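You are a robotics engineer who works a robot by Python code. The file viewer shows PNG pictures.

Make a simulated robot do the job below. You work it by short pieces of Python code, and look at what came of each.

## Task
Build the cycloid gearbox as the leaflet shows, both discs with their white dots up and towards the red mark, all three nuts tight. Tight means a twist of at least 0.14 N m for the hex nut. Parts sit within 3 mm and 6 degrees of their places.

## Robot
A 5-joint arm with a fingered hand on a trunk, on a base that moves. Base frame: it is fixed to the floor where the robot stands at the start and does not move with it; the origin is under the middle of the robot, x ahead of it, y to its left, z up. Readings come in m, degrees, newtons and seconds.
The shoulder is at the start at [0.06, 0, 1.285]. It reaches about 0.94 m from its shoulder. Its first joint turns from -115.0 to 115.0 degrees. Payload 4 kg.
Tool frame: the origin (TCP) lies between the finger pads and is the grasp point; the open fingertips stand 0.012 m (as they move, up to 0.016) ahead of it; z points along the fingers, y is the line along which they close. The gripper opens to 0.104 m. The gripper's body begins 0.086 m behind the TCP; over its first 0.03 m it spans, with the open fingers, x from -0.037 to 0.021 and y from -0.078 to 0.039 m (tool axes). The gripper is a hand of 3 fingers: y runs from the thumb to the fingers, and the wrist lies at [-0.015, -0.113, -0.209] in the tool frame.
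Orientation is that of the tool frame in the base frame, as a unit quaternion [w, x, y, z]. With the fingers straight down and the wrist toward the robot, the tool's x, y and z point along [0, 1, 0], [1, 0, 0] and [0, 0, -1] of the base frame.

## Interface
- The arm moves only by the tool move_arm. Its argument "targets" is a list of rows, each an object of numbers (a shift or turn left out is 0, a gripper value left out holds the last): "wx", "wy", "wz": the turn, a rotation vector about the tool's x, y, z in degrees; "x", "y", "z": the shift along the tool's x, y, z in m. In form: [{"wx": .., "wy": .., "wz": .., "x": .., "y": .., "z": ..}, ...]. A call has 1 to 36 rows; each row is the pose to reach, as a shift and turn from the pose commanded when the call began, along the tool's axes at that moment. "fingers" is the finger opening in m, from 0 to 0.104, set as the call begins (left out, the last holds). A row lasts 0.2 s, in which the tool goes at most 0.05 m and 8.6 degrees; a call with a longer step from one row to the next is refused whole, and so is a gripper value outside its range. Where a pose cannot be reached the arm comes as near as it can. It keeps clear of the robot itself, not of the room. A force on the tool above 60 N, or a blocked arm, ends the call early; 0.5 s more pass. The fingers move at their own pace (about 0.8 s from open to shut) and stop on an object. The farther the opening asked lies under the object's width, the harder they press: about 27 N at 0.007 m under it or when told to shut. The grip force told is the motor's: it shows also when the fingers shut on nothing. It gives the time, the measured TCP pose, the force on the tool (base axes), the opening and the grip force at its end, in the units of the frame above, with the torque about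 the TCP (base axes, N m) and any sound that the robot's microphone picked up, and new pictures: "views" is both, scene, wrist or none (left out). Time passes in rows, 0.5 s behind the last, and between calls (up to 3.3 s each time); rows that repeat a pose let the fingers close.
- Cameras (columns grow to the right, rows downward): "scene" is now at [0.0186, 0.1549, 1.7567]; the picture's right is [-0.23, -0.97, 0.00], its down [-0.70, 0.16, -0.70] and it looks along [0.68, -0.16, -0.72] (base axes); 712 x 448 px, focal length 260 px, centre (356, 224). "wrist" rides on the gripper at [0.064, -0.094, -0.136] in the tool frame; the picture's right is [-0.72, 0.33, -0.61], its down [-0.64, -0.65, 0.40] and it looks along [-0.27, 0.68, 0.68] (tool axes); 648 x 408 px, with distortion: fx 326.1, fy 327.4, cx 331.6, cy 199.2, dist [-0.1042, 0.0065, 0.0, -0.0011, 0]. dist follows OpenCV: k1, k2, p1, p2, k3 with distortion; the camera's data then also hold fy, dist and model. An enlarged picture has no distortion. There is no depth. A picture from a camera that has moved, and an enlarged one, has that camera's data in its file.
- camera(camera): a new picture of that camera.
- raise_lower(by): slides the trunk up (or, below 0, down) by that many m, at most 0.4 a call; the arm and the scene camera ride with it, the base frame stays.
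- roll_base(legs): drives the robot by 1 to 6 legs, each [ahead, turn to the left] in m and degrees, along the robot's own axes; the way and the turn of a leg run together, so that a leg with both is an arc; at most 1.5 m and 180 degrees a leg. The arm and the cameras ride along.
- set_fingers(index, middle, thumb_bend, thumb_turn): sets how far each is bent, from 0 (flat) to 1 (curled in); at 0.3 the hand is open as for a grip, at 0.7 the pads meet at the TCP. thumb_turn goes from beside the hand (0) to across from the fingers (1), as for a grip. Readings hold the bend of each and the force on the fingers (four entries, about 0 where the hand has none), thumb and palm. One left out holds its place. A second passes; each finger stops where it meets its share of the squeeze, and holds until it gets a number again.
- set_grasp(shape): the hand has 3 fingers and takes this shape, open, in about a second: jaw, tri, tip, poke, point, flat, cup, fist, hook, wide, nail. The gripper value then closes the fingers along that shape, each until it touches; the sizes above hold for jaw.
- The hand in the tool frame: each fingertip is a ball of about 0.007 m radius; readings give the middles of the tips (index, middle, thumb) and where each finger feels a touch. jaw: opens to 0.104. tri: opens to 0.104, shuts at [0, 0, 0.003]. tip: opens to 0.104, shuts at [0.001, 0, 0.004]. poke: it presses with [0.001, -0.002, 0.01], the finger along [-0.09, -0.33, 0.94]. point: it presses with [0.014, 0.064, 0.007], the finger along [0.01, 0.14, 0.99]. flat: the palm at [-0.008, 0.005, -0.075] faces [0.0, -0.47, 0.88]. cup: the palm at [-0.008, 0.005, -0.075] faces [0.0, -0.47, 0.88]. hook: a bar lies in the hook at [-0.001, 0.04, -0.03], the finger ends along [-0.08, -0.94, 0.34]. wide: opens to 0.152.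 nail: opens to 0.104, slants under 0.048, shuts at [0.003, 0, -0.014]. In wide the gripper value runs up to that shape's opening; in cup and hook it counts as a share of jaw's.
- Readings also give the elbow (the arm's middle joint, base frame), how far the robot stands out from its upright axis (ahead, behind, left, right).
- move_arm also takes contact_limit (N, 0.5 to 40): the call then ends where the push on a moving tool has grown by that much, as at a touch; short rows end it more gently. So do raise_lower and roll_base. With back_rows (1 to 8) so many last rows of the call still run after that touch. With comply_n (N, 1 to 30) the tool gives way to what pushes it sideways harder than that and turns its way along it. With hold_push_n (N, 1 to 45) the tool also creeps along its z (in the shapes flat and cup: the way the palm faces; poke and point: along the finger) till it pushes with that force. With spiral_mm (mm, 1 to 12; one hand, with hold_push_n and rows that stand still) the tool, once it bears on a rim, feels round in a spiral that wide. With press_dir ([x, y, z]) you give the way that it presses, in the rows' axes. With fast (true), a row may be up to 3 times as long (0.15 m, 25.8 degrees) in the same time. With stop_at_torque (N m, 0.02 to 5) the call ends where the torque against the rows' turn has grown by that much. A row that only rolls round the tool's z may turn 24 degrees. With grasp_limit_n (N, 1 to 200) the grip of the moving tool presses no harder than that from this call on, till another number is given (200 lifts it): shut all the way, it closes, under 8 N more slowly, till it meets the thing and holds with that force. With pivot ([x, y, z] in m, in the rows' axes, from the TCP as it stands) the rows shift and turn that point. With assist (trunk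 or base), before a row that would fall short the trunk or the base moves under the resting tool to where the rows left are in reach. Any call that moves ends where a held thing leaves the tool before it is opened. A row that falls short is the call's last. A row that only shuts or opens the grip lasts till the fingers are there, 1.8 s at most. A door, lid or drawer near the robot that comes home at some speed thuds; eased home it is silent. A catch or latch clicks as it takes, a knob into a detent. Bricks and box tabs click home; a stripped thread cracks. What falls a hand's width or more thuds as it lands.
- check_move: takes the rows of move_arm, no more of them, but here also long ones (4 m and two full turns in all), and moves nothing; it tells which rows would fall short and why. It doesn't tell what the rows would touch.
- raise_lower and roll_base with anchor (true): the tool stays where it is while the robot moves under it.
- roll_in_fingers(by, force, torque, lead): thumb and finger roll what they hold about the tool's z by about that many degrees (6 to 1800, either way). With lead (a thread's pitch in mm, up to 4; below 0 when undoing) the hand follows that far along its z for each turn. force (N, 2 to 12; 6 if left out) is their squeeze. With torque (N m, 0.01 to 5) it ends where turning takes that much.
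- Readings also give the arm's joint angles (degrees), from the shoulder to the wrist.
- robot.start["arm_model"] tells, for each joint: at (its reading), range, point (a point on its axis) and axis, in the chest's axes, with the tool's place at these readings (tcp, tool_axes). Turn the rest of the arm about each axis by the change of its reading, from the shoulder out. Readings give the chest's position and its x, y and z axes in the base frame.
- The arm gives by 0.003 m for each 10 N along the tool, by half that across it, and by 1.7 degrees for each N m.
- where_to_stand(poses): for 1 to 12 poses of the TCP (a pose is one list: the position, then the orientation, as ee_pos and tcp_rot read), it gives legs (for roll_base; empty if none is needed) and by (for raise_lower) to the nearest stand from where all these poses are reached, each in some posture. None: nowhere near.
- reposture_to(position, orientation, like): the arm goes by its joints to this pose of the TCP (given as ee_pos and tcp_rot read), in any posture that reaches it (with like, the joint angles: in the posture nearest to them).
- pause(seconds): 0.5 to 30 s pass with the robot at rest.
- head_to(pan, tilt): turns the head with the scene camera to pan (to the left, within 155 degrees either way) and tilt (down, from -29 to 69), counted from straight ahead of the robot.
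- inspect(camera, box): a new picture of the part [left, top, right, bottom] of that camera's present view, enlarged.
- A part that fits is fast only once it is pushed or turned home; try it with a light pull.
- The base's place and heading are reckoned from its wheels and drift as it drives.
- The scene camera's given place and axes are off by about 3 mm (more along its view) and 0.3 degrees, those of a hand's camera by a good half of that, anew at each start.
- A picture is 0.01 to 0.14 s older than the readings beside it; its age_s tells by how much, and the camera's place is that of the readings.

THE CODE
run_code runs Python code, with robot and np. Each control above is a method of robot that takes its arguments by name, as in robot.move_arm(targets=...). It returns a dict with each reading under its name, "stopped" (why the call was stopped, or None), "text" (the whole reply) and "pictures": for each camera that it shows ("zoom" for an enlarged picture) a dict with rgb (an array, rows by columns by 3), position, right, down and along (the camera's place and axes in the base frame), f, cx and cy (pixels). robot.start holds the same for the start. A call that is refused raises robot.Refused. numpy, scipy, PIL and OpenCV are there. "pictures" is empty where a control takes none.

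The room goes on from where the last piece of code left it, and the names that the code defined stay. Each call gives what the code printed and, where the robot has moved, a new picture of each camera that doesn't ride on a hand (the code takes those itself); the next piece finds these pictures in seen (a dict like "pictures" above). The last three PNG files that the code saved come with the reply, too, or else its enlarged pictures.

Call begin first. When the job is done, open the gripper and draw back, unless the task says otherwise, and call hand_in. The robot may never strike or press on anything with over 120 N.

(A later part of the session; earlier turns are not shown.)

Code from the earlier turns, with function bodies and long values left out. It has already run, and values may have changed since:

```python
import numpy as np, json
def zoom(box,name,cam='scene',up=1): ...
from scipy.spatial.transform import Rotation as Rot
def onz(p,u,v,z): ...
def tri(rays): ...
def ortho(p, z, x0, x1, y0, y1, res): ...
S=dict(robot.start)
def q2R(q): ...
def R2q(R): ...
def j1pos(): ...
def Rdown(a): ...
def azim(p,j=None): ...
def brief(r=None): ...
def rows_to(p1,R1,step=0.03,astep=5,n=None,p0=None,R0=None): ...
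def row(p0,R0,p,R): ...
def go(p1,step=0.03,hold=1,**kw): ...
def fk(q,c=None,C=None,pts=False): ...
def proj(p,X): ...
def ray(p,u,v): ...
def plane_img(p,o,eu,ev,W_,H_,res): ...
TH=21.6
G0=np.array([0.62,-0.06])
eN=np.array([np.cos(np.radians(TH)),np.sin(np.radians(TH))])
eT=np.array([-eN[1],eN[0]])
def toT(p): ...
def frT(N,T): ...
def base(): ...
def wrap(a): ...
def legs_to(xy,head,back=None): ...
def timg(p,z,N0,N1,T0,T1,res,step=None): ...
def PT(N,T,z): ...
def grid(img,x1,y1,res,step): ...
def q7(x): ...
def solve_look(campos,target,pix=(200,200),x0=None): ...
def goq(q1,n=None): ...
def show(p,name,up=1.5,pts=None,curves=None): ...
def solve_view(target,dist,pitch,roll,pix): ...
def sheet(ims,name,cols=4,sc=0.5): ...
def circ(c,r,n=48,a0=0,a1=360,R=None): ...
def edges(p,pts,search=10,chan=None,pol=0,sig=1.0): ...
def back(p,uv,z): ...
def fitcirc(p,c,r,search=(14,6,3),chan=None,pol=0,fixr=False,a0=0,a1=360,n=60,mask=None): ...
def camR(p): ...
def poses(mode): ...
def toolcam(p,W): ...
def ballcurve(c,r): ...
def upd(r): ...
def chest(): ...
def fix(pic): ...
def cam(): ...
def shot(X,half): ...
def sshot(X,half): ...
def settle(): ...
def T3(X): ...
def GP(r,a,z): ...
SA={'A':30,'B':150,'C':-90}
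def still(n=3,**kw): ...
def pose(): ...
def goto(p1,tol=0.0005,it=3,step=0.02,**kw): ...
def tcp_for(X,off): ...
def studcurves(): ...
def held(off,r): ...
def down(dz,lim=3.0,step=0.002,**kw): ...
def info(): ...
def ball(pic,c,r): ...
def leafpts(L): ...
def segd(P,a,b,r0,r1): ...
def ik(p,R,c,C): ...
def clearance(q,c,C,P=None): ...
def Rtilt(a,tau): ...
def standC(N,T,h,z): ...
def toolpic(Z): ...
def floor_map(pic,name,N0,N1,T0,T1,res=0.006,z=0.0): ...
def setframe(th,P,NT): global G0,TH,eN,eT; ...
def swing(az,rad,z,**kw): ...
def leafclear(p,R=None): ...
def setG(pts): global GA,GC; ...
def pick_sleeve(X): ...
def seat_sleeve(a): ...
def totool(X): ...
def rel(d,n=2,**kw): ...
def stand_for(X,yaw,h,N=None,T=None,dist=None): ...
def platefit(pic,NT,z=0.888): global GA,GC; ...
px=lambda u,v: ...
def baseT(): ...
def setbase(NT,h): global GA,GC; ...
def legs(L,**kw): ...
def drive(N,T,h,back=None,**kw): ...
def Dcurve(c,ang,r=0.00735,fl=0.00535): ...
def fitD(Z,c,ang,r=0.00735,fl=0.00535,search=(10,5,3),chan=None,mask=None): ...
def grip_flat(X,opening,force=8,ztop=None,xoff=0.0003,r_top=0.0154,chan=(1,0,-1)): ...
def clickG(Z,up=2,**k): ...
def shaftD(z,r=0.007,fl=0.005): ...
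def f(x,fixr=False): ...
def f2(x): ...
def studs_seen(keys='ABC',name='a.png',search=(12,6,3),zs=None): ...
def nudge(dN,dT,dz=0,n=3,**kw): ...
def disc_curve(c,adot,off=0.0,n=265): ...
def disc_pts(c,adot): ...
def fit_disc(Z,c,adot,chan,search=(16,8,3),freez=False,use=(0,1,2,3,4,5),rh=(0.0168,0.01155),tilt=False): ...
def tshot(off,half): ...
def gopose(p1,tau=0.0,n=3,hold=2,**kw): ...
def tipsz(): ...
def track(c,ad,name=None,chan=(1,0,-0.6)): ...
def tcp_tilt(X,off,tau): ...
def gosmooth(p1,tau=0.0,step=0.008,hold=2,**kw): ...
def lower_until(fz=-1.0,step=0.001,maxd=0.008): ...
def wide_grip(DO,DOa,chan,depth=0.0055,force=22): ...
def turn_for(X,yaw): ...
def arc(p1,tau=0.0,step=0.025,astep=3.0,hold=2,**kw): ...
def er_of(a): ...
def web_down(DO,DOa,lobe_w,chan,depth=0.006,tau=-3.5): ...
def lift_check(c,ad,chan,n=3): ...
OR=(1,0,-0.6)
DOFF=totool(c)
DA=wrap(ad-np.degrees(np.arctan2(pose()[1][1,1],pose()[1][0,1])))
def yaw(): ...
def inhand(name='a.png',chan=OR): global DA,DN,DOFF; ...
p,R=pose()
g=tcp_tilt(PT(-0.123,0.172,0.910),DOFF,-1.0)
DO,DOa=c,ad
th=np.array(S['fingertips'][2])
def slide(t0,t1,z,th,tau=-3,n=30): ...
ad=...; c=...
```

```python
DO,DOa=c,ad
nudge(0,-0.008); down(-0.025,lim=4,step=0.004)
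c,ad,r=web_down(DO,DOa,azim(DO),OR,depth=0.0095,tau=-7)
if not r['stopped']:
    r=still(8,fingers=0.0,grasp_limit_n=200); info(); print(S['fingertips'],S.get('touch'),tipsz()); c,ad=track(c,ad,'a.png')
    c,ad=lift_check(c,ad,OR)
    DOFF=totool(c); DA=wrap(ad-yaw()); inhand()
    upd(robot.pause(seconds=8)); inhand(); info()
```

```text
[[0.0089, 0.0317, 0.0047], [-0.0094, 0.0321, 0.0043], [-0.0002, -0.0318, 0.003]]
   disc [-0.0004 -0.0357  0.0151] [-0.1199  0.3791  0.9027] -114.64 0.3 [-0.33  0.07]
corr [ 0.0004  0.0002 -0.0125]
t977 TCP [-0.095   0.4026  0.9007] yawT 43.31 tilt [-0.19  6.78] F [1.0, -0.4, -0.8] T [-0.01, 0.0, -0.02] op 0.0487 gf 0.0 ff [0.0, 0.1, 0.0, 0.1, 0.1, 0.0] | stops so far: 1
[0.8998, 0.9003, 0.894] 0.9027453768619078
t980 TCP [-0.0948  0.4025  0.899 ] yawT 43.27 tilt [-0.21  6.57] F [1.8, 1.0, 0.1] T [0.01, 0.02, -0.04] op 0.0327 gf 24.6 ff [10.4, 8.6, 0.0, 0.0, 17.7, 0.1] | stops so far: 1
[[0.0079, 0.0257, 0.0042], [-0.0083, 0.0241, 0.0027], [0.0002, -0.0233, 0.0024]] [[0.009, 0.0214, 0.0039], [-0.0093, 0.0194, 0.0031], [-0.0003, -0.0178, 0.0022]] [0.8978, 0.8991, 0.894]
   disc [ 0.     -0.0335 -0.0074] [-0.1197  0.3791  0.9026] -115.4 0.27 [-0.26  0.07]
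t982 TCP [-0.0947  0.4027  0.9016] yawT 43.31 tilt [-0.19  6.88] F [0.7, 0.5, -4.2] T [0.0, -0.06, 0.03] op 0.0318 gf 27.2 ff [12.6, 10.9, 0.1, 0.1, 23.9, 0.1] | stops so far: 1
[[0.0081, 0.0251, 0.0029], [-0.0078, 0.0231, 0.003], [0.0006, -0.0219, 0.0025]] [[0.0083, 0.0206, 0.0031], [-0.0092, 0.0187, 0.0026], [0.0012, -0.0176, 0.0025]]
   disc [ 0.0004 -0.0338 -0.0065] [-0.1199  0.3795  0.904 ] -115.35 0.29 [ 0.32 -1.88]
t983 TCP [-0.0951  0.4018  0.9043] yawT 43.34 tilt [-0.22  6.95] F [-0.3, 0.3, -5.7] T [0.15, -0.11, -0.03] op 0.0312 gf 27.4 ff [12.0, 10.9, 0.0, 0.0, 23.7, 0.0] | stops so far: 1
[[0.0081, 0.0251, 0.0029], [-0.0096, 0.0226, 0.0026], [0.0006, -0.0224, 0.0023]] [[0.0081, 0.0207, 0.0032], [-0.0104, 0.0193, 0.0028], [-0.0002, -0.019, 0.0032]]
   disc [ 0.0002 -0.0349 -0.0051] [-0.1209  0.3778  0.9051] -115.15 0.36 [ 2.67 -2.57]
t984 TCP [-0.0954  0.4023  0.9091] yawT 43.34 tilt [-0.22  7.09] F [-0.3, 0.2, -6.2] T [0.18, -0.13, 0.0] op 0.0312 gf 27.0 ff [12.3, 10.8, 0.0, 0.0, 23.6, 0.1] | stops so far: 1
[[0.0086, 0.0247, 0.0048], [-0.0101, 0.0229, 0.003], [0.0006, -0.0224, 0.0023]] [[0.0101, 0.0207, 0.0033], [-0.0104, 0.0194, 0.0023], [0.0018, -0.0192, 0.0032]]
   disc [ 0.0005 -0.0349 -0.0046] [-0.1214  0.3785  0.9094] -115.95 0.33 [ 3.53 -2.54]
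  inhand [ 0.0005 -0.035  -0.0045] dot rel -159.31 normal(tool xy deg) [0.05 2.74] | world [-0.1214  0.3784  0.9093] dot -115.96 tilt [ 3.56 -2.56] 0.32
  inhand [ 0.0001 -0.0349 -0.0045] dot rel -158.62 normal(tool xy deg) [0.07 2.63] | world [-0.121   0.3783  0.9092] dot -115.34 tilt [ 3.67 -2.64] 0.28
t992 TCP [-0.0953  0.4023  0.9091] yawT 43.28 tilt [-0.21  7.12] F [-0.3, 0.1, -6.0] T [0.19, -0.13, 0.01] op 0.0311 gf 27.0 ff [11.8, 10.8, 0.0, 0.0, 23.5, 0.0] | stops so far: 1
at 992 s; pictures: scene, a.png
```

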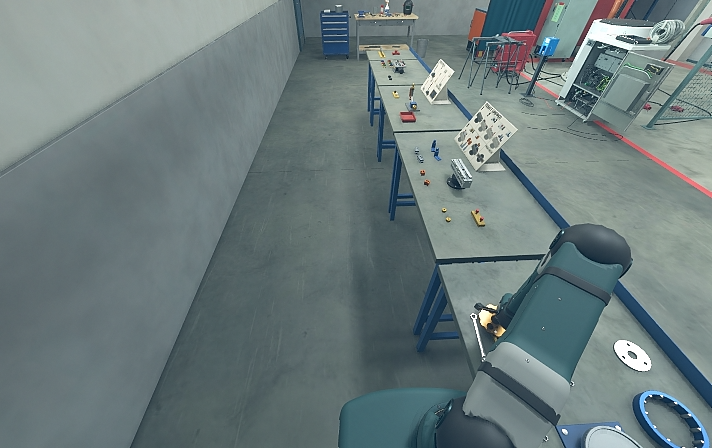

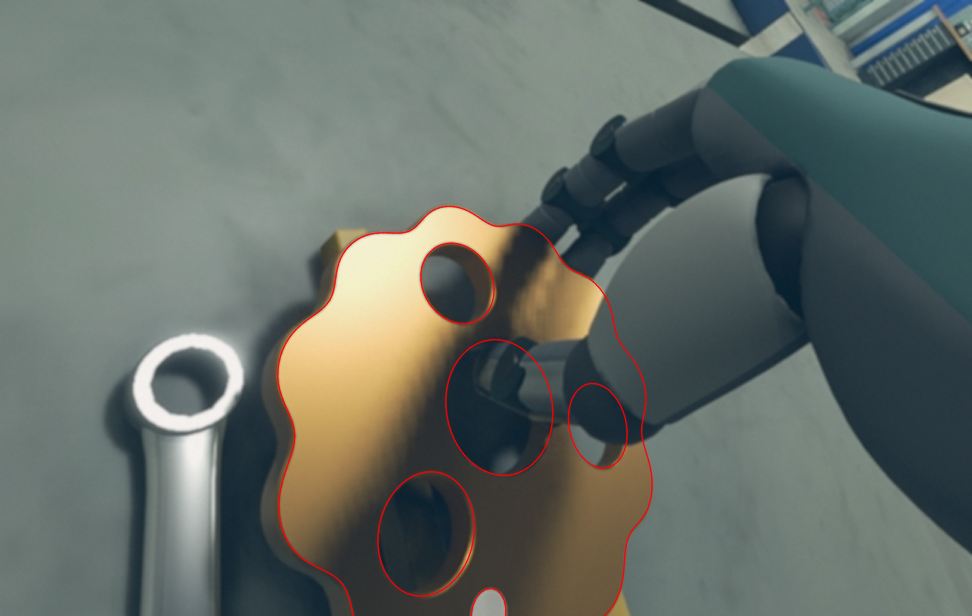

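```python
TAU=-2.8
p,R=pose(); arc(p+[0,0,0.08],TAU,step=0.008); inhand(None)
arc(PT(0.02,0.22,0.99),TAU,step=0.012); inhand(None)
need=wrap(-180-DA); x,h=baseT(); X=PT(0,-0.0025,0.95)+0.035*er_of(TH+need)
ds=np.arange(0,0.3,0.001); hh=np.array([np.cos(np.radians(h)),np.sin(np.radians(h))]); es=[abs(wrap(azim(X,frT(*(x+(d+0.06)*hh)))-TH-need)) for d in ds]; d=ds[np.argmin(es)]; print(need,d,h)
legs([[d,0]]); inhand(None); info()
arc(PT(0.0,0.1,1.0),TAU,step=0.015); arc(PT(-0.02,-0.05,1.0),TAU,step=0.015); settle(); inhand(None); info(); print(S['joint angles'])
Z=shot(PT(0,0,0.955),0.055); show(Z,'a.png',up=2,curves=[circ(GP(0.034,a,0.9675),0.003) for a in SA.values()])
```

```text
inhand [-0.0004 -0.0349 -0.0036] dot rel -158.46 normal(tool xy deg) [-0.55  1.8 ] | world [-0.1213  0.3782  0.9935] dot -115.18 tilt [0.89 0.  ] 0.3
  inhand [-0.0001 -0.0349 -0.0028] dot rel -158.97 normal(tool xy deg) [-0.14  1.14] | world [-0.0135  0.2076  0.9907] dot -139.94 tilt [ 1.12 -1.46] 0.5
-21.02577159389125 0.122 85.65639257250677
legs [[0.122, 0.0]] odo [-0.4606  0.0986] 85.61 cmd [-0.4607  0.0972] 85.66 None
  inhand [ 0.0004 -0.0349 -0.0021] dot rel -159.3 normal(tool xy deg) [-0.49  0.66] | world [-0.0048  0.329   0.9916] dot -140.17 tilt [ 1.5  -1.49] 0.38
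t1002 TCP [0.0283 0.34   0.9911] yawT 19.13 tilt [-0.07  2.73] F [0.0, 0.4, -7.9] T [0.1, -0.16, -0.02] op 0.0306 gf 27.7 ff [12.7, 10.0, 0.1, 0.1, 23.2, 0.1] | stops so far: 1
  inhand [ 0.0018 -0.0357 -0.0025] dot rel -160.4 normal(tool xy deg) [0.29 0.42] | world [-0.0509 -0.0294  1.0001] dot 173.14 tilt [-0.98 -2.31] 0.79
t1010 TCP [-0.0197 -0.047   0.9993] yawT -26.46 tilt [-0.19  2.89] F [-0.6, 0.0, -6.6] T [-0.02, -0.23, -0.01] op 0.03 gf 26.4 ff [12.8, 10.0, 0.1, 0.0, 23.7, 0.1] | stops so far: 1
[112.4, 42.2, 0.0, 127.0, 0.0, -29.1, -0.3]
at 1010 s; pictures: scene, a.png
```

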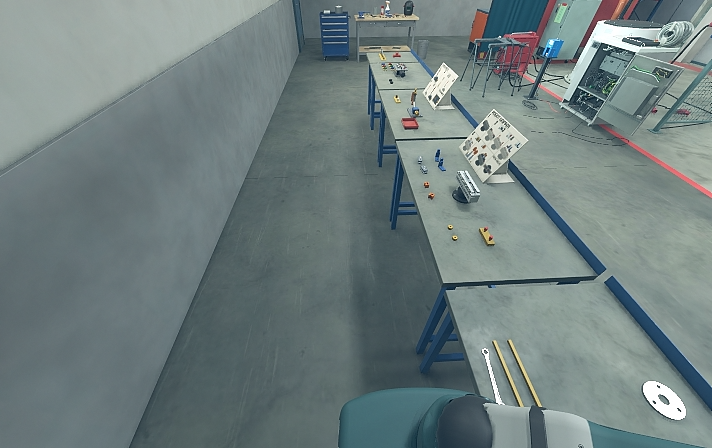

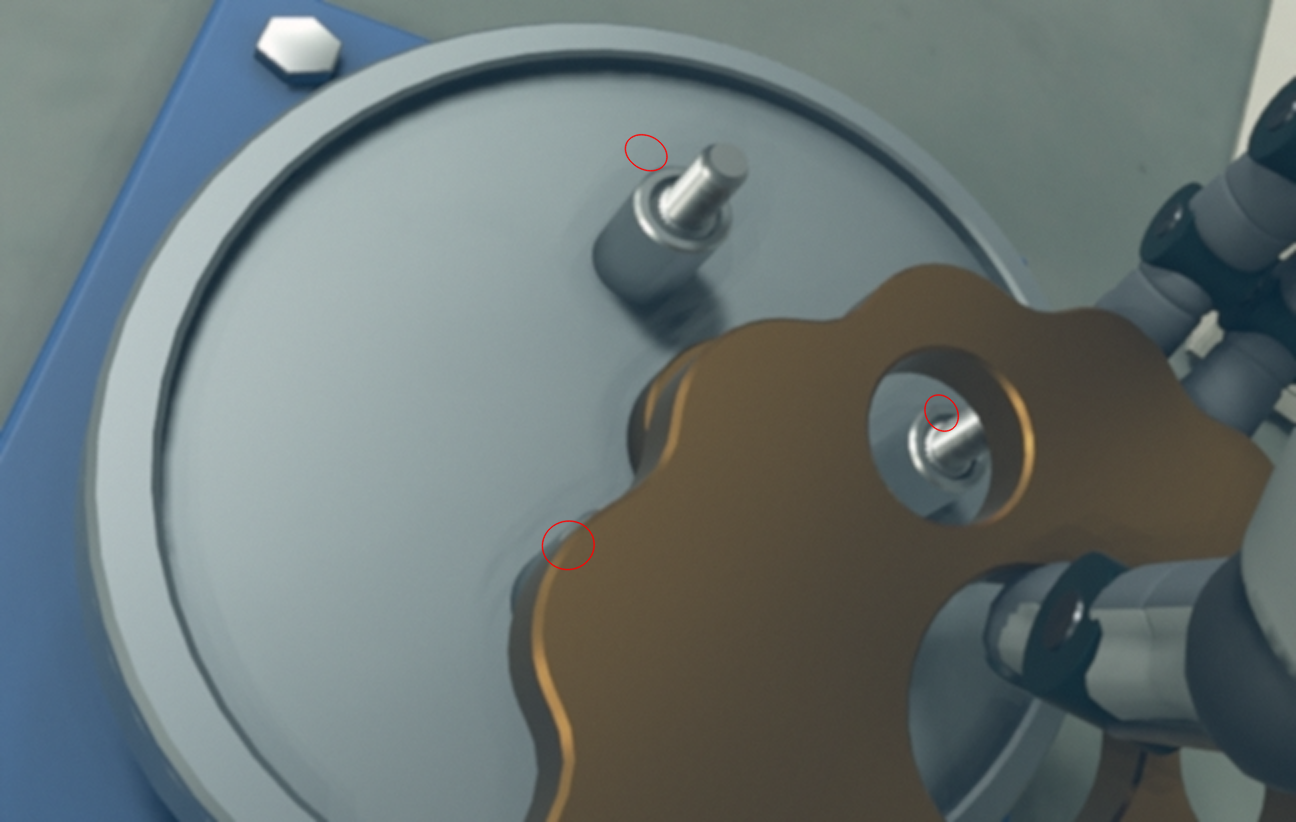

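```python
A_=onz(Z,726/2,161/2,0.9675); print(T3(A_))
setframe(TH-1.4,A_,(0.0294,0.017)); GC=G0.copy(); GA=TH
ZS=0.9675
o=studs_seen('A','b.png')
Zc_=shot(GP(0.034,-90,0.951),0.015); Cs=onz(Z,947/2,446/2,0.9512); print('C sleeve',T3(Cs))
c_=fitcirc(Z,GP(0,0,0.9355),0.0793,search=(8,4,3),a0=-10,a1=150,n=120); print('rim',T3(c_[0]),c_[1:3])
show(Z,'a.png',up=2,curves=[circ(GP(0.034,a,0.9675),0.003) for a in SA.values()]+[circ(GP(0.034,a,0.9512),0.008) for a in SA.values()]+[circ(GP(0.034,a,0.9315),0.008) for a in SA.values()]+[circ(c_[0],c_[1],n=100)])
show(Zc_,'c.png',curves=[circ(GP(0.034,-90,0.9512),0.008),circ(GP(0.034,-90,0.9512),0.0053)])
```

```text
[0.0326 0.0054 0.9675]
A dN,dT mm [ 0.46 -0.44] res 0.08
C sleeve [ 4.000e-04 -3.360e-02  9.512e-01]
rim [ 2.000e-04 -3.000e-04  9.355e-01] (np.float64(0.07860788210005591), 0.0420203381699541)
at 1010 s; pictures: b.png, a.png, c.png
```

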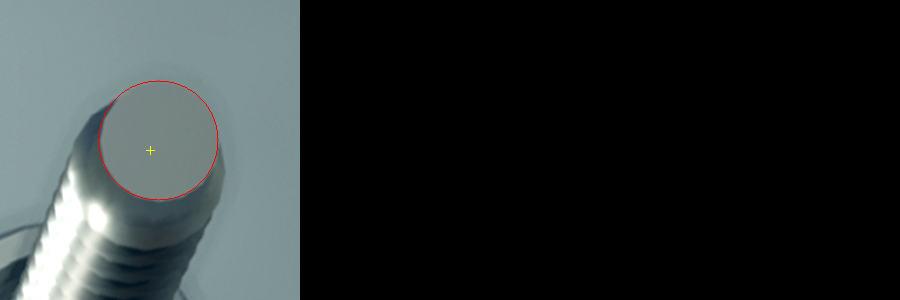

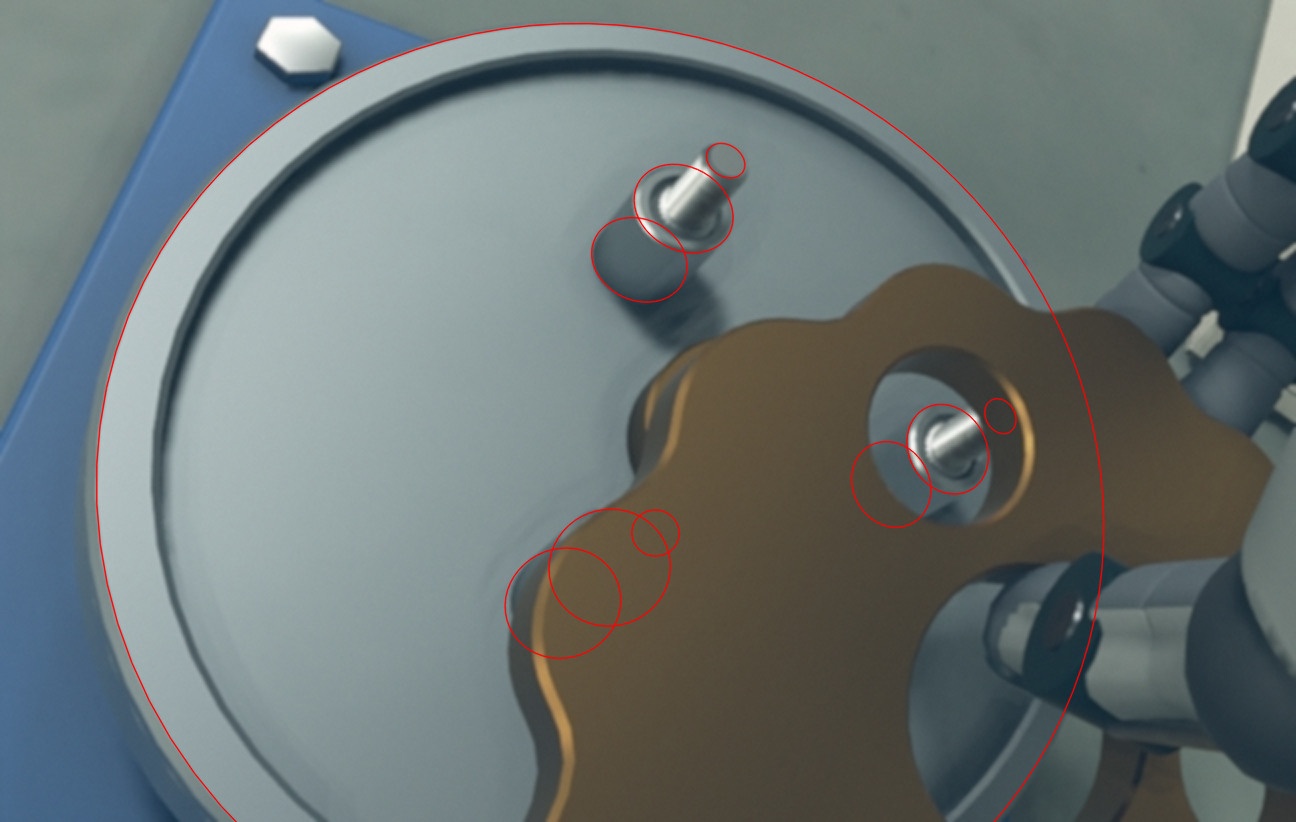

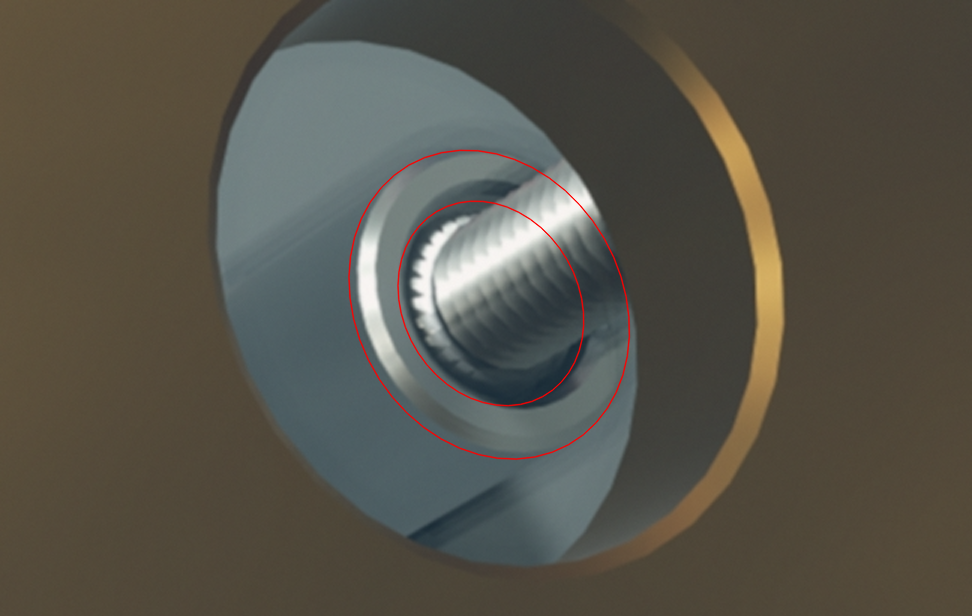

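```python
setframe(TH,frT(0.0003,-0.0003),(0,0)); GC=G0.copy(); GA=TH
TAU=-0.5
g=tcp_tilt(PT(0,-0.002,0.985),DOFF,TAU); print('dot would be',wrap(azim(g)+DA-TH))
arc(g,TAU,step=0.008); settle(); c,ad,tl=inhand('a.png'); info()
print('tilt in N,T',tl@eN,tl@eT)
Z=shot(PT(0,0,0.97),0.06); show(Z,'b.png',up=2,curves=[circ(GP(0.034,a,ZS),0.003) for a in SA.values()]+[circ(GP(0.034,a,0.9512),0.008) for a in SA.values()])
```

```text
dot would be 178.7831028964489
  inhand [ 0.0002 -0.0355 -0.0011] dot rel -158.15 normal(tool xy deg) [-1.39 -0.11] | world [ 0.0017 -0.0038  0.9863] dot -179.31 tilt [ 1.5  -0.98] 0.62
t1014 TCP [ 0.0347 -0.0168  0.9856] yawT -21.16 tilt [0.23 0.65] F [-0.2, -0.2, -5.9] T [-0.02, -0.23, -0.01] op 0.0294 gf 26.7 ff [12.3, 10.3, 0.0, 0.0, 23.9, 0.0] | stops so far: 1
tilt in N,T 1.2383444297369255 -1.2988138045175808
at 1014 s; pictures: scene, a.png, b.png
```

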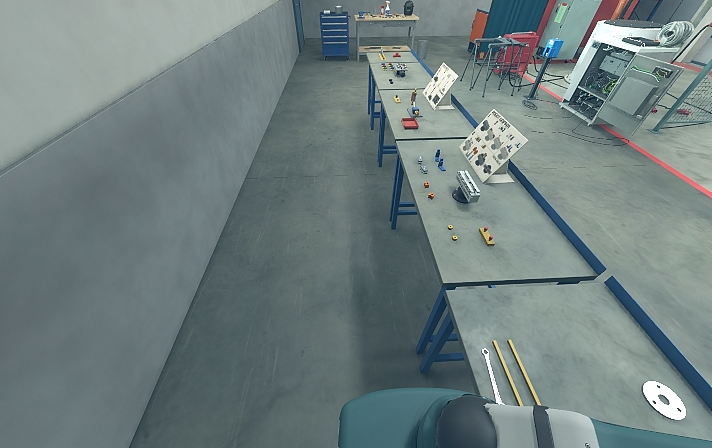

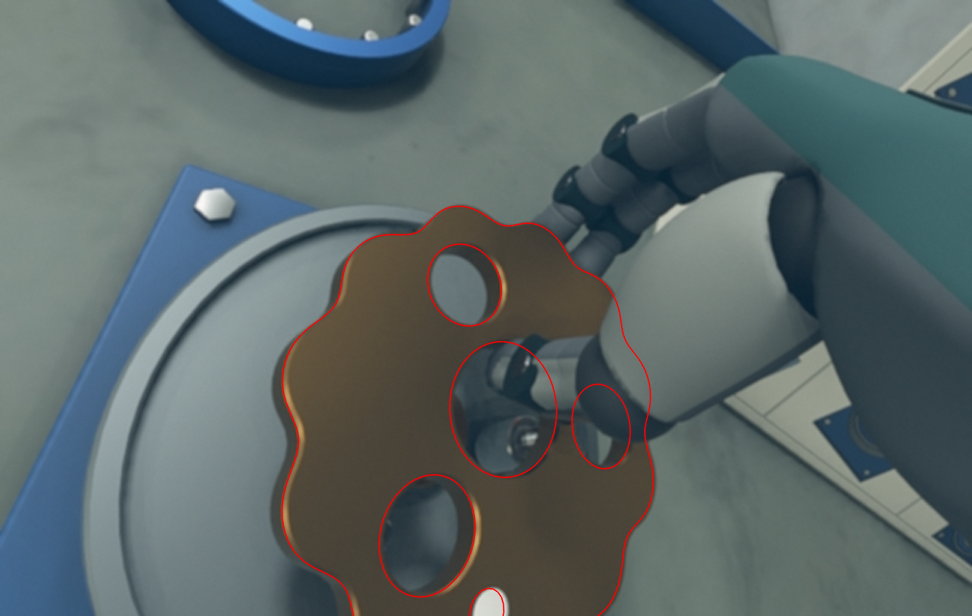

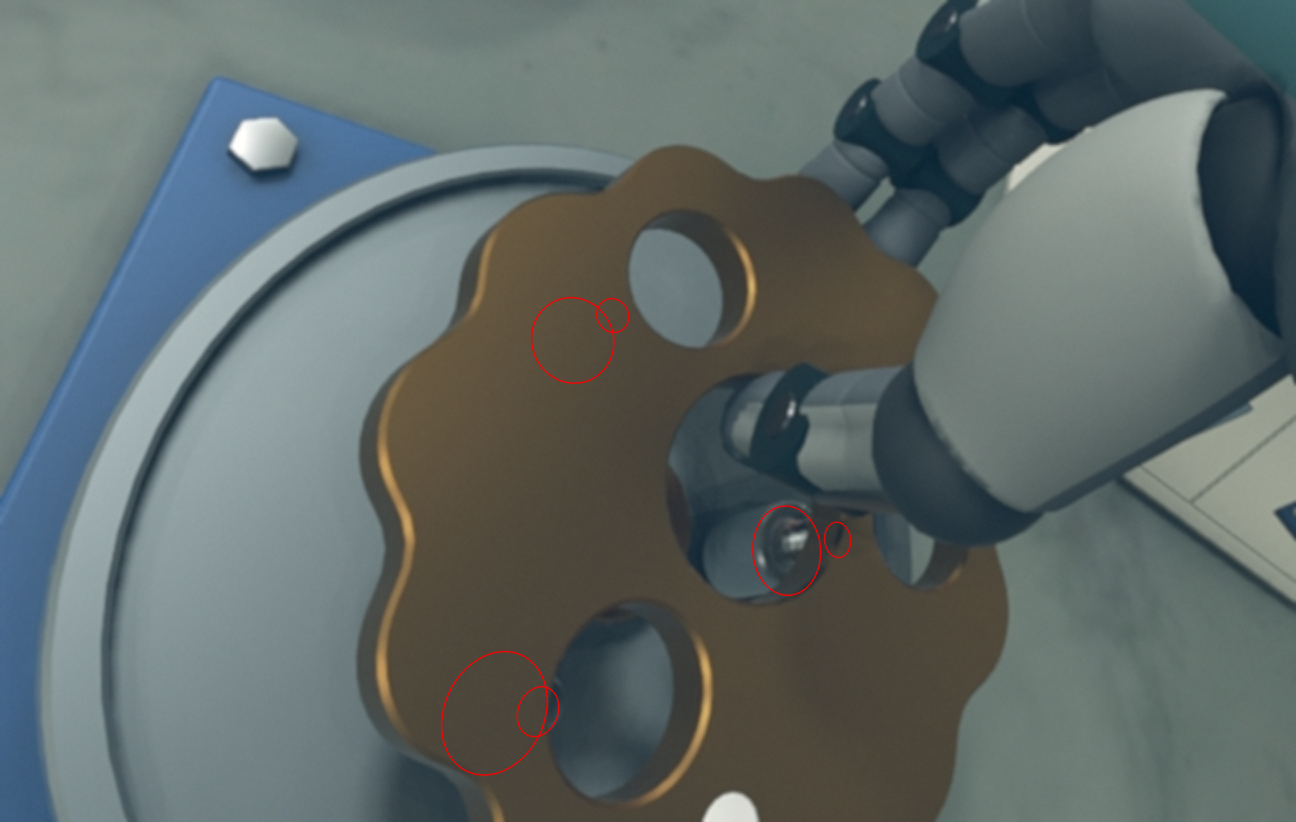

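```python
import inspect as _i
c,ad,tl=inhand('a.png')
show(cam(),'b.png')
```

```text
  inhand [ 0.0002 -0.0354 -0.001 ] dot rel -158.16 normal(tool xy deg) [-1.28 -0.21] | world [ 0.0017 -0.0038  0.9862] dot -179.32 tilt [ 1.37 -1.06] 0.62
at 1014 s; pictures: a.png, b.png
```

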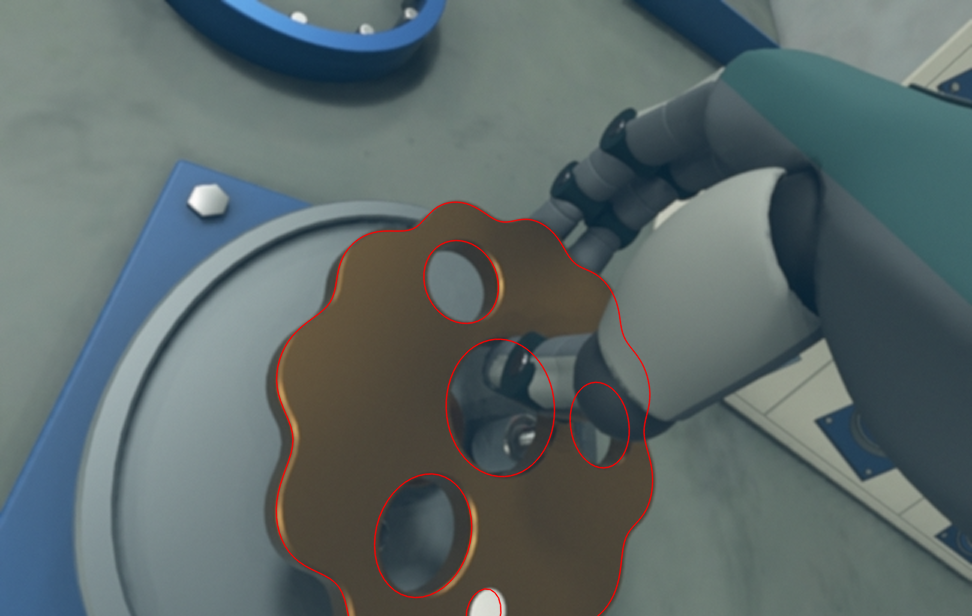

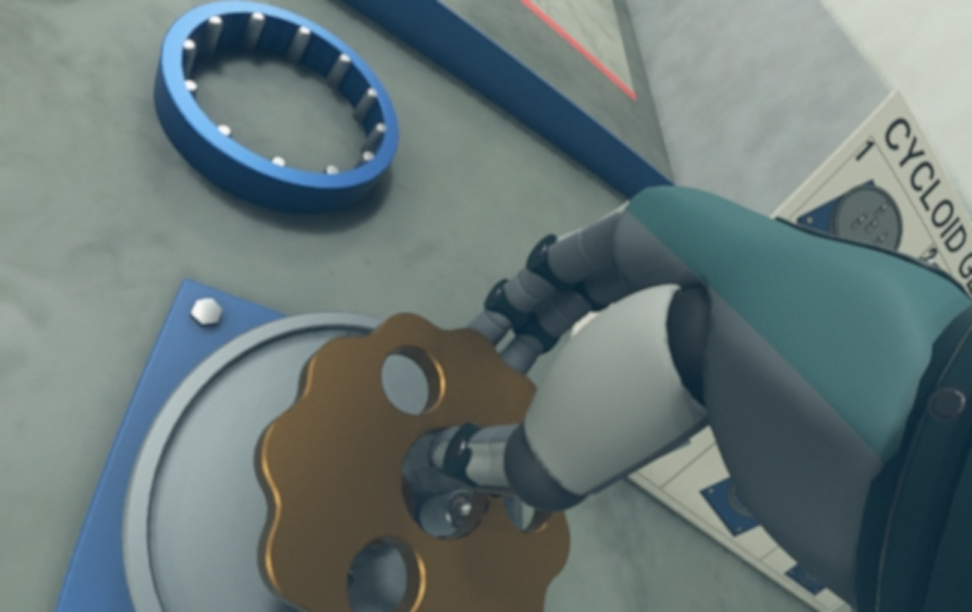

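```python
t=toT(c); nudge(0-t[0],-0.0024-t[1],-0.004); info()
r=down(0.018,lim=2.0,step=0.002); info()
c,ad,tl=inhand('a.png'); print(tipsz())
```

```text
t1014 TCP [ 0.0319 -0.0149  0.9812] yawT -21.14 tilt [0.32 0.58] F [-0.2, 0.7, -5.8] T [0.02, -0.17, 0.0] op 0.0294 gf 26.9 ff [12.5, 10.3, 0.0, 0.0, 23.7, 0.1] | stops so far: 1
t1017 TCP [ 0.0322 -0.0144  0.9619] yawT -21.07 tilt [0.32 0.57] F [-0.2, -0.4, -5.7] T [0.01, -0.25, 0.02] op 0.0294 gf 27.3 ff [12.5, 9.6, 0.1, 0.0, 23.5, 0.0] | stops so far: 1
  inhand [ 0.0013 -0.0357 -0.0017] dot rel -159.03 normal(tool xy deg) [-0.88 -0.55] | world [-7.000e-04 -3.000e-04  9.633e-01] dot 179.89 tilt [ 1.03 -1.28] 0.85
[0.9574, 0.9579, 0.9584]
at 1017 s; pictures: scene, a.png
```

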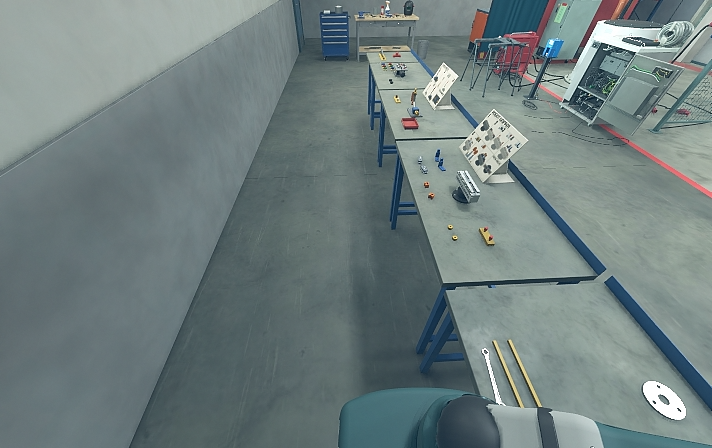

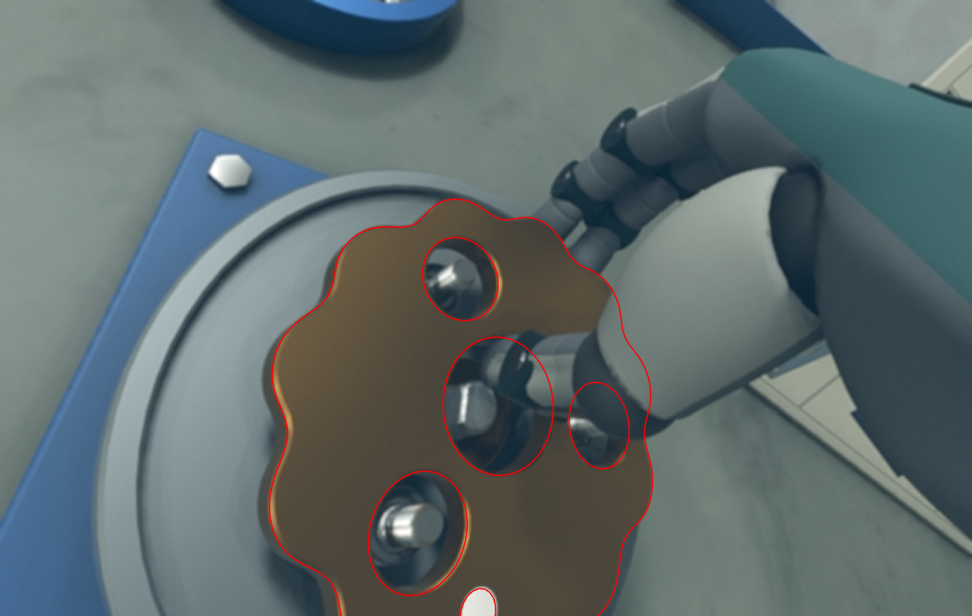

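```python
nudge(0.0006,-0.0017,0); info()
r=down(0.022,lim=2.0,step=0.001); info()
c,ad,tl=inhand('a.png'); print(tipsz(),S['fingertips'],S.get('touch'))
```

```text
t1018 TCP [ 0.0327 -0.0163  0.9614] yawT -21.16 tilt [0.23 0.65] F [-0.1, 0.3, -6.8] T [-0.05, -0.23, -0.01] op 0.0294 gf 27.0 ff [12.5, 9.7, 0.0, 0.0, 23.4, 0.0] | stops so far: 1
t1020 TCP [ 0.0333 -0.0165  0.9576] yawT -21.16 tilt [0.23 0.65] F [0.1, -0.6, -6.2] T [-0.01, -0.19, -0.02] op 0.0289 gf 26.9 ff [13.3, 10.2, 0.0, 0.0, 25.8, 0.0] | stops so far: 1
stopped in row 8: touch
  inhand [ 0.0015 -0.0357 -0.0017] dot rel -159.34 normal(tool xy deg) [-0.96 -0.71] | world [ 5.000e-04 -2.200e-03  9.589e-01] dot 179.5 tilt [ 0.98 -1.51] 0.79
[0.9531, 0.9537, 0.9541] [[0.0086, 0.0247, 0.0048], [-0.0084, 0.0227, 0.0042], [0.0007, -0.0226, 0.0033]] [[0.0089, 0.0203, 0.0046], [-0.0103, 0.0179, 0.0041], [0.0021, -0.0198, 0.0032]]
at 1020 s; pictures: scene, a.png
```

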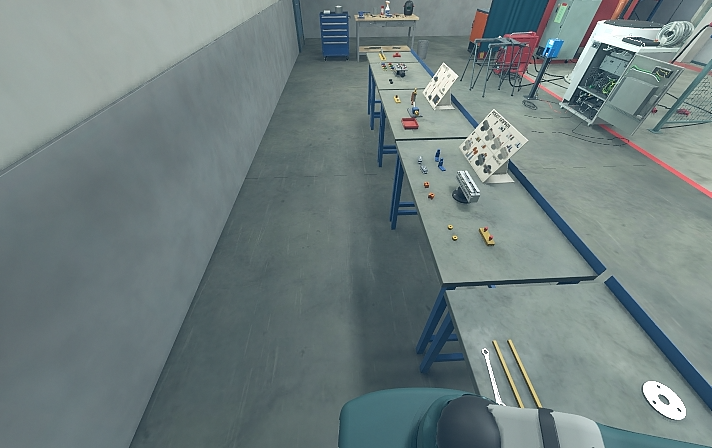

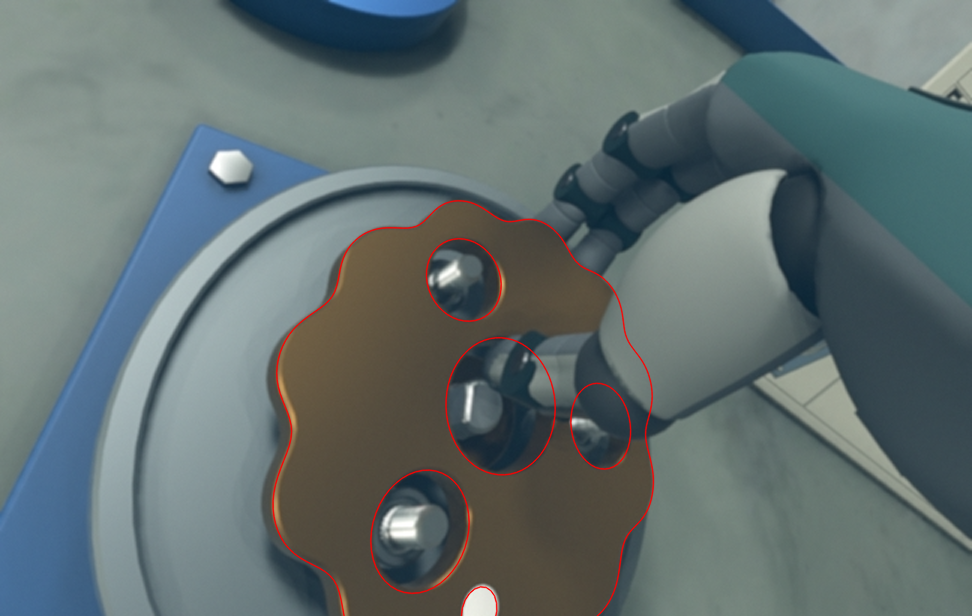

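```python
nudge(0.0,0.0008,0); info()
for k in range(5):
    p,R=pose(); rel(R.T@[0,0,-0.001],3); print(T3(pose()[0]),S['wrist_force'],S.get('mean force'),S['torque'],S['opening'],S['fingertips'][2],S['finger forces'],S.get('touch'))
    if S['wrist_force'][2]>-3.5: break
c,ad,tl=inhand('a.png'); print(tipsz())
```

```text
t1021 TCP [ 0.0331 -0.0164  0.9575] yawT -21.16 tilt [0.23 0.58] F [1.0, 0.2, -6.2] T [-0.01, -0.2, -0.02] op 0.0289 gf 26.8 ff [13.2, 10.3, 0.0, 0.1, 25.8, 0.0] | stops so far: 1
[ 0.0338 -0.0159  0.9565] [2.4, -0.4, -5.5] [1.55, -0.69, -4.93] [-0.04, -0.2, 0.04] 0.0289 [0.0007, -0.0226, 0.0033] [13.2, 10.3, 0.1, 0.0, 26.4, 0.0] [[0.0094, 0.0215, 0.0041], [-0.0094, 0.0179, 0.0041], [0.0006, -0.0183, 0.0025]]
[ 0.0339 -0.0165  0.956 ] [2.1, 1.4, -3.7] [2.27, 0.71, -3.92] [-0.03, -0.16, 0.0] 0.03 [0.0007, -0.0226, 0.0033] [13.9, 12.1, 0.0, 0.0, 29.4, 0.0] [[0.0089, 0.0209, 0.0033], [-0.0097, 0.0187, 0.0031], [0.0017, -0.02, 0.0026]]
[ 0.0334 -0.0161  0.9554] [2.5, 1.0, -2.9] [2.92, 0.55, -3.05] [0.0, -0.14, -0.02] 0.0299 [0.0007, -0.0226, 0.0033] [14.0, 12.4, 0.0, 0.1, 31.0, 0.0] [[0.0089, 0.0205, 0.0039], [-0.0099, 0.019, 0.0031], [0.0023, -0.0202, 0.0027]]
  inhand [ 0.0018 -0.0353 -0.0018] dot rel -160.02 normal(tool xy deg) [ 0.34 -0.62] | world [ 0.0011 -0.0016  0.9569] dot 178.75 tilt [-0.2  -1.08] 0.79
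[0.9509, 0.9526, 0.9519]
at 1023 s; pictures: scene, a.png
```

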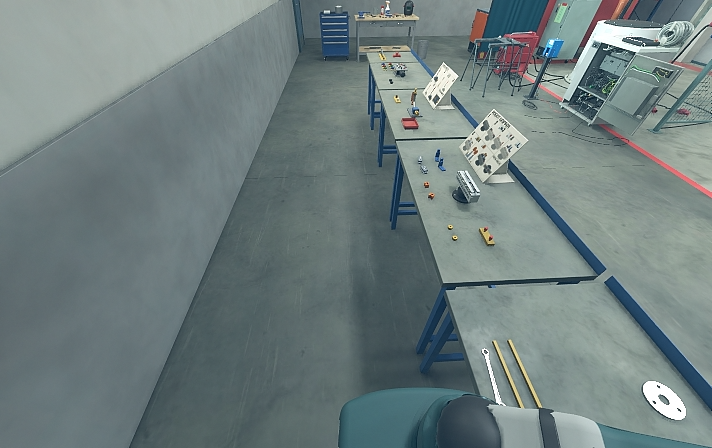

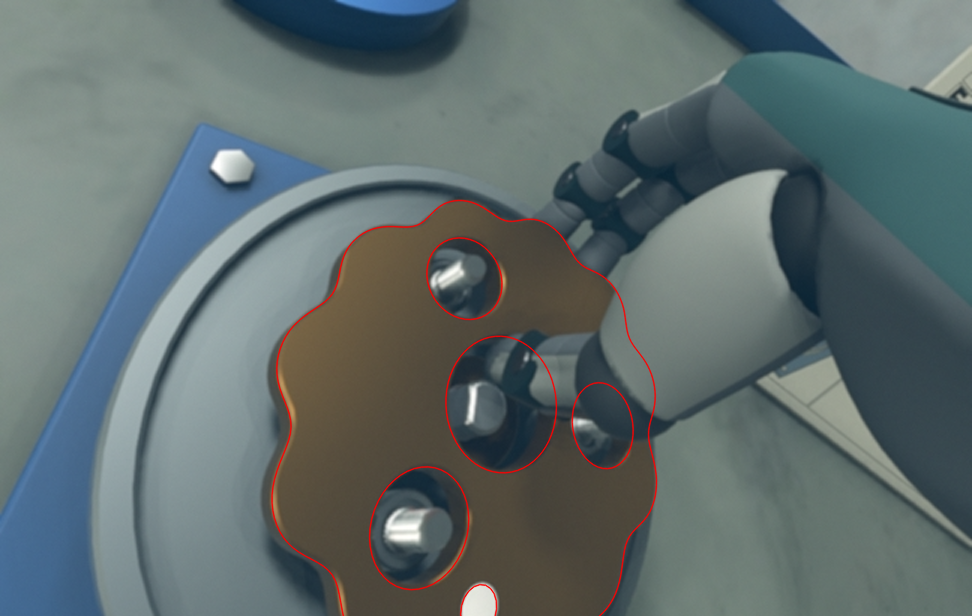

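```python
nudge(-0.0006,-0.0008,0.0003); info(); print(S['bend'])
r=upd(robot.set_fingers(index=0.49,middle=0.50)); info(); print(S['text'][-300:]); print(S['fingertips'])
p,R=pose(); Z=shot(PT(0,-0.0025,0.945),0.07); show(Z,'a.png')
go(p+[0,0,0.05],step=0.01,hold=2); info(); settle()
Z=shot(PT(0,-0.0025,0.94),0.07); c,ad,e,cv,tl=fit_disc(Z,PT(0,-0.0025,0.941),TH+180,OR,search=(16,8,4,3),freez=True,tilt=True); print(T3(c),wrap(ad-TH),e,tl); show(Z,'b.png',curves=cv)
```

```text
t1023 TCP [ 0.034  -0.0164  0.9556] yawT -21.18 tilt [0.25 0.55] F [3.5, 0.9, -2.7] T [0.02, -0.18, -0.04] op 0.0299 gf 27.2 ff [13.9, 12.3, 0.0, 0.0, 30.8, 0.0] | stops so far: 1
[0.56, 0.58, 0.58, 1.0]
t1024 TCP [ 0.032  -0.0168  0.9555] yawT -21.31 tilt [0.28 0.71] F [1.3, 1.4, 0.3] T [0.01, 0.01, -0.03] op 0.0406 gf 0.8 ff [0.1, 0.0, 0.0, 0.0, 1.4, 0.1] | stops so far: 1
 travel left (down, up): [-0.831, 0.159]
robot x, y, heading: [-0.6097, -0.2174, 100.2]
stands out: [0.286, 0.286, 0.326, 0.568]
chest position: [-0.6067, -0.2199, 1.3181]
chest axes: [[-0.1765, 0.9843, 0.0], [-0.9843, -0.1765, 0.0002], [0.0002, 0.0, 1.0]]
head pan, tilt: [0.0, 45.0]
stops so far: 1
[[0.0087, 0.0333, 0.0043], [-0.0092, 0.033, 0.0028], [0.002, -0.0219, 0.0013]]
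t1026 TCP [ 0.0325 -0.0166  1.0046] yawT -20.78 tilt [-0.07 -0.23] F [-0.3, -0.1, 0.1] T [0.01, 0.0, 0.04] op 0.0418 gf 0.1 ff [0.0, 0.0, 0.1, 0.0, 0.1, 0.1] | stops so far: 1
[ 2.000e-04 -2.400e-03  9.404e-01] 178.95756035184513 0.5842956488693853 [-0.79406501  0.17042735]
at 1027 s; pictures: scene, a.png, b.png
```

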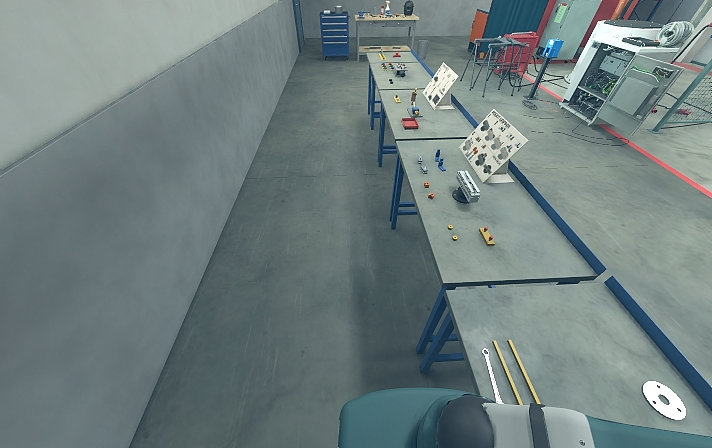

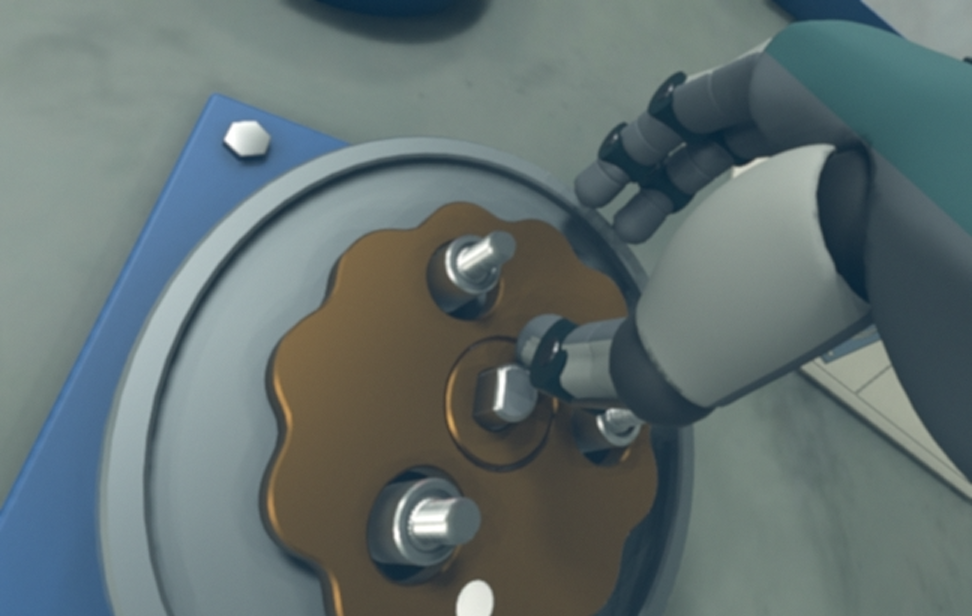

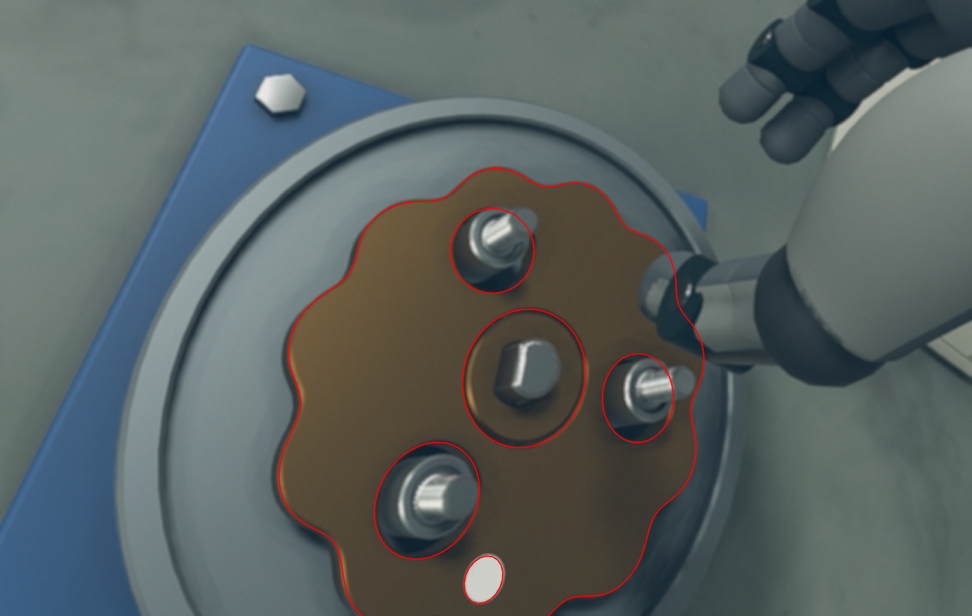

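```python
p,R=pose(); go(p+[0,0,0.06]); upd(robot.set_grasp(shape='tip')); 
swing(80,0.47,1.10) if False else None
b,h=baseT(); print(b,h, azim(pose()[0])-base()[1])
X=PT(-0.163,-0.043,0.889); d=X[:2]-base()[0]; pan=wrap(np.degrees(np.arctan2(d[1],d[0]))-base()[1]); print(pan)
r=upd(robot.head_to(pan=float(pan),tilt=60)); 
Z=sshot(X,0.06); show(Z,'a.png')
print(S['joint angles'])
```

```text
[-0.46768461  0.09656586] 87.05637825527191 -107.83936843435526
-111.66731536228932
[107.8, 34.6, 0.0, 119.5, 0.0, -11.1, 0.0]
at 1031 s; pictures: scene, a.png
```

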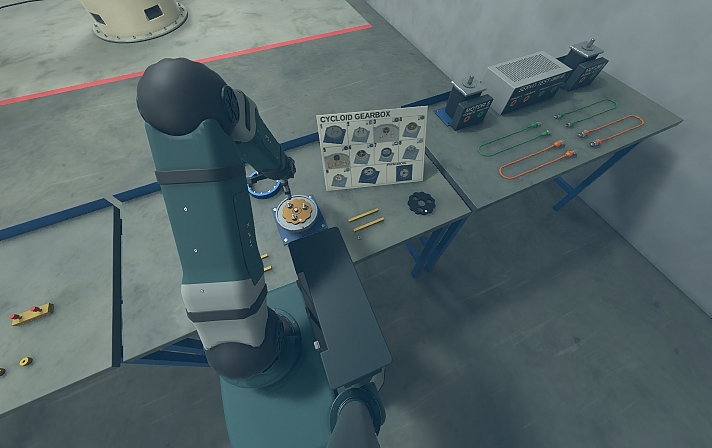

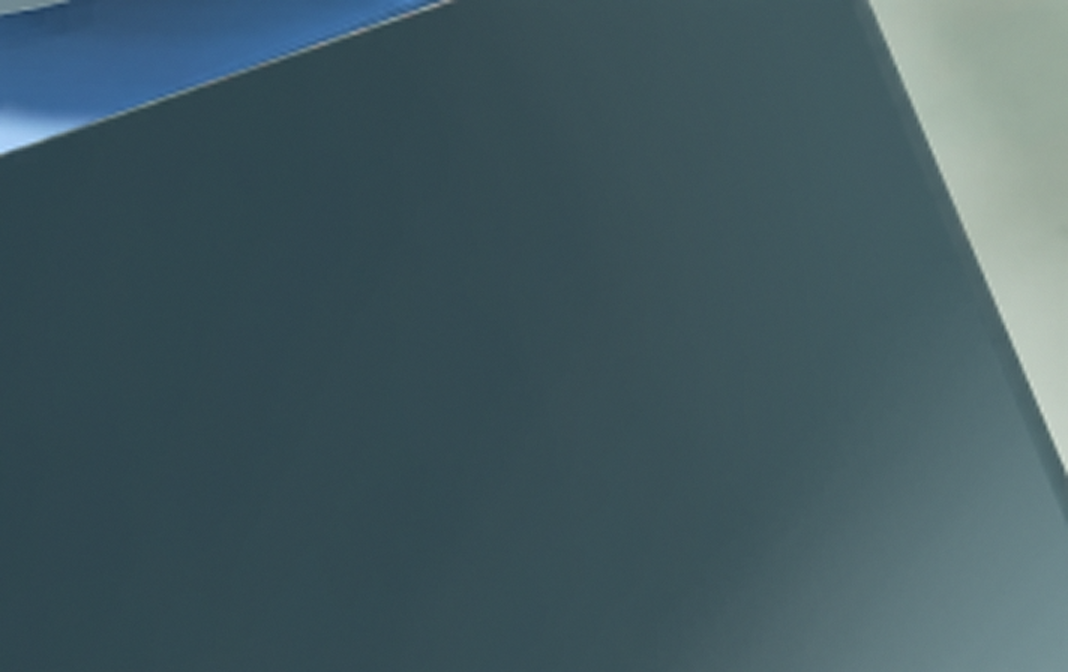

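```python
swing(-25,0.45,1.10); info()
upd(robot.head_to(pan=0,tilt=55))
drive(-0.67,-0.02,0,back=True)
info(); print(baseT())
```

```text
t1039 TCP [-0.2521  0.5519  1.1004] yawT 60.09 tilt [-0.18 -0.18] F [0.1, -0.2, -0.2] T [0.01, -0.02, 0.0] op 0.0963 gf 0.2 ff [0.1, 0.0, 0.1, 0.1, 0.0, 0.1] | stops so far: 1
legs [[0.0, -57.074], [-0.233, 0.0], [0.0, -29.982]] odo [-0.6763 -0.0205] -1.79 cmd [-0.67 -0.02] 0.0 None
t1047 TCP [-0.2042 -0.2106  1.1001] yawT -26.94 tilt [-0.11 -0.09] F [-0.5, -0.5, -0.2] T [0.02, 0.0, 0.01] op 0.0963 gf 0.1 ff [0.0, 0.0, 0.0, 0.0, 0.0, 0.1] | stops so far: 1
(array([-0.67, -0.02]), np.float64(2.842170943040401e-14))
at 1047 s; pictures: scene
```

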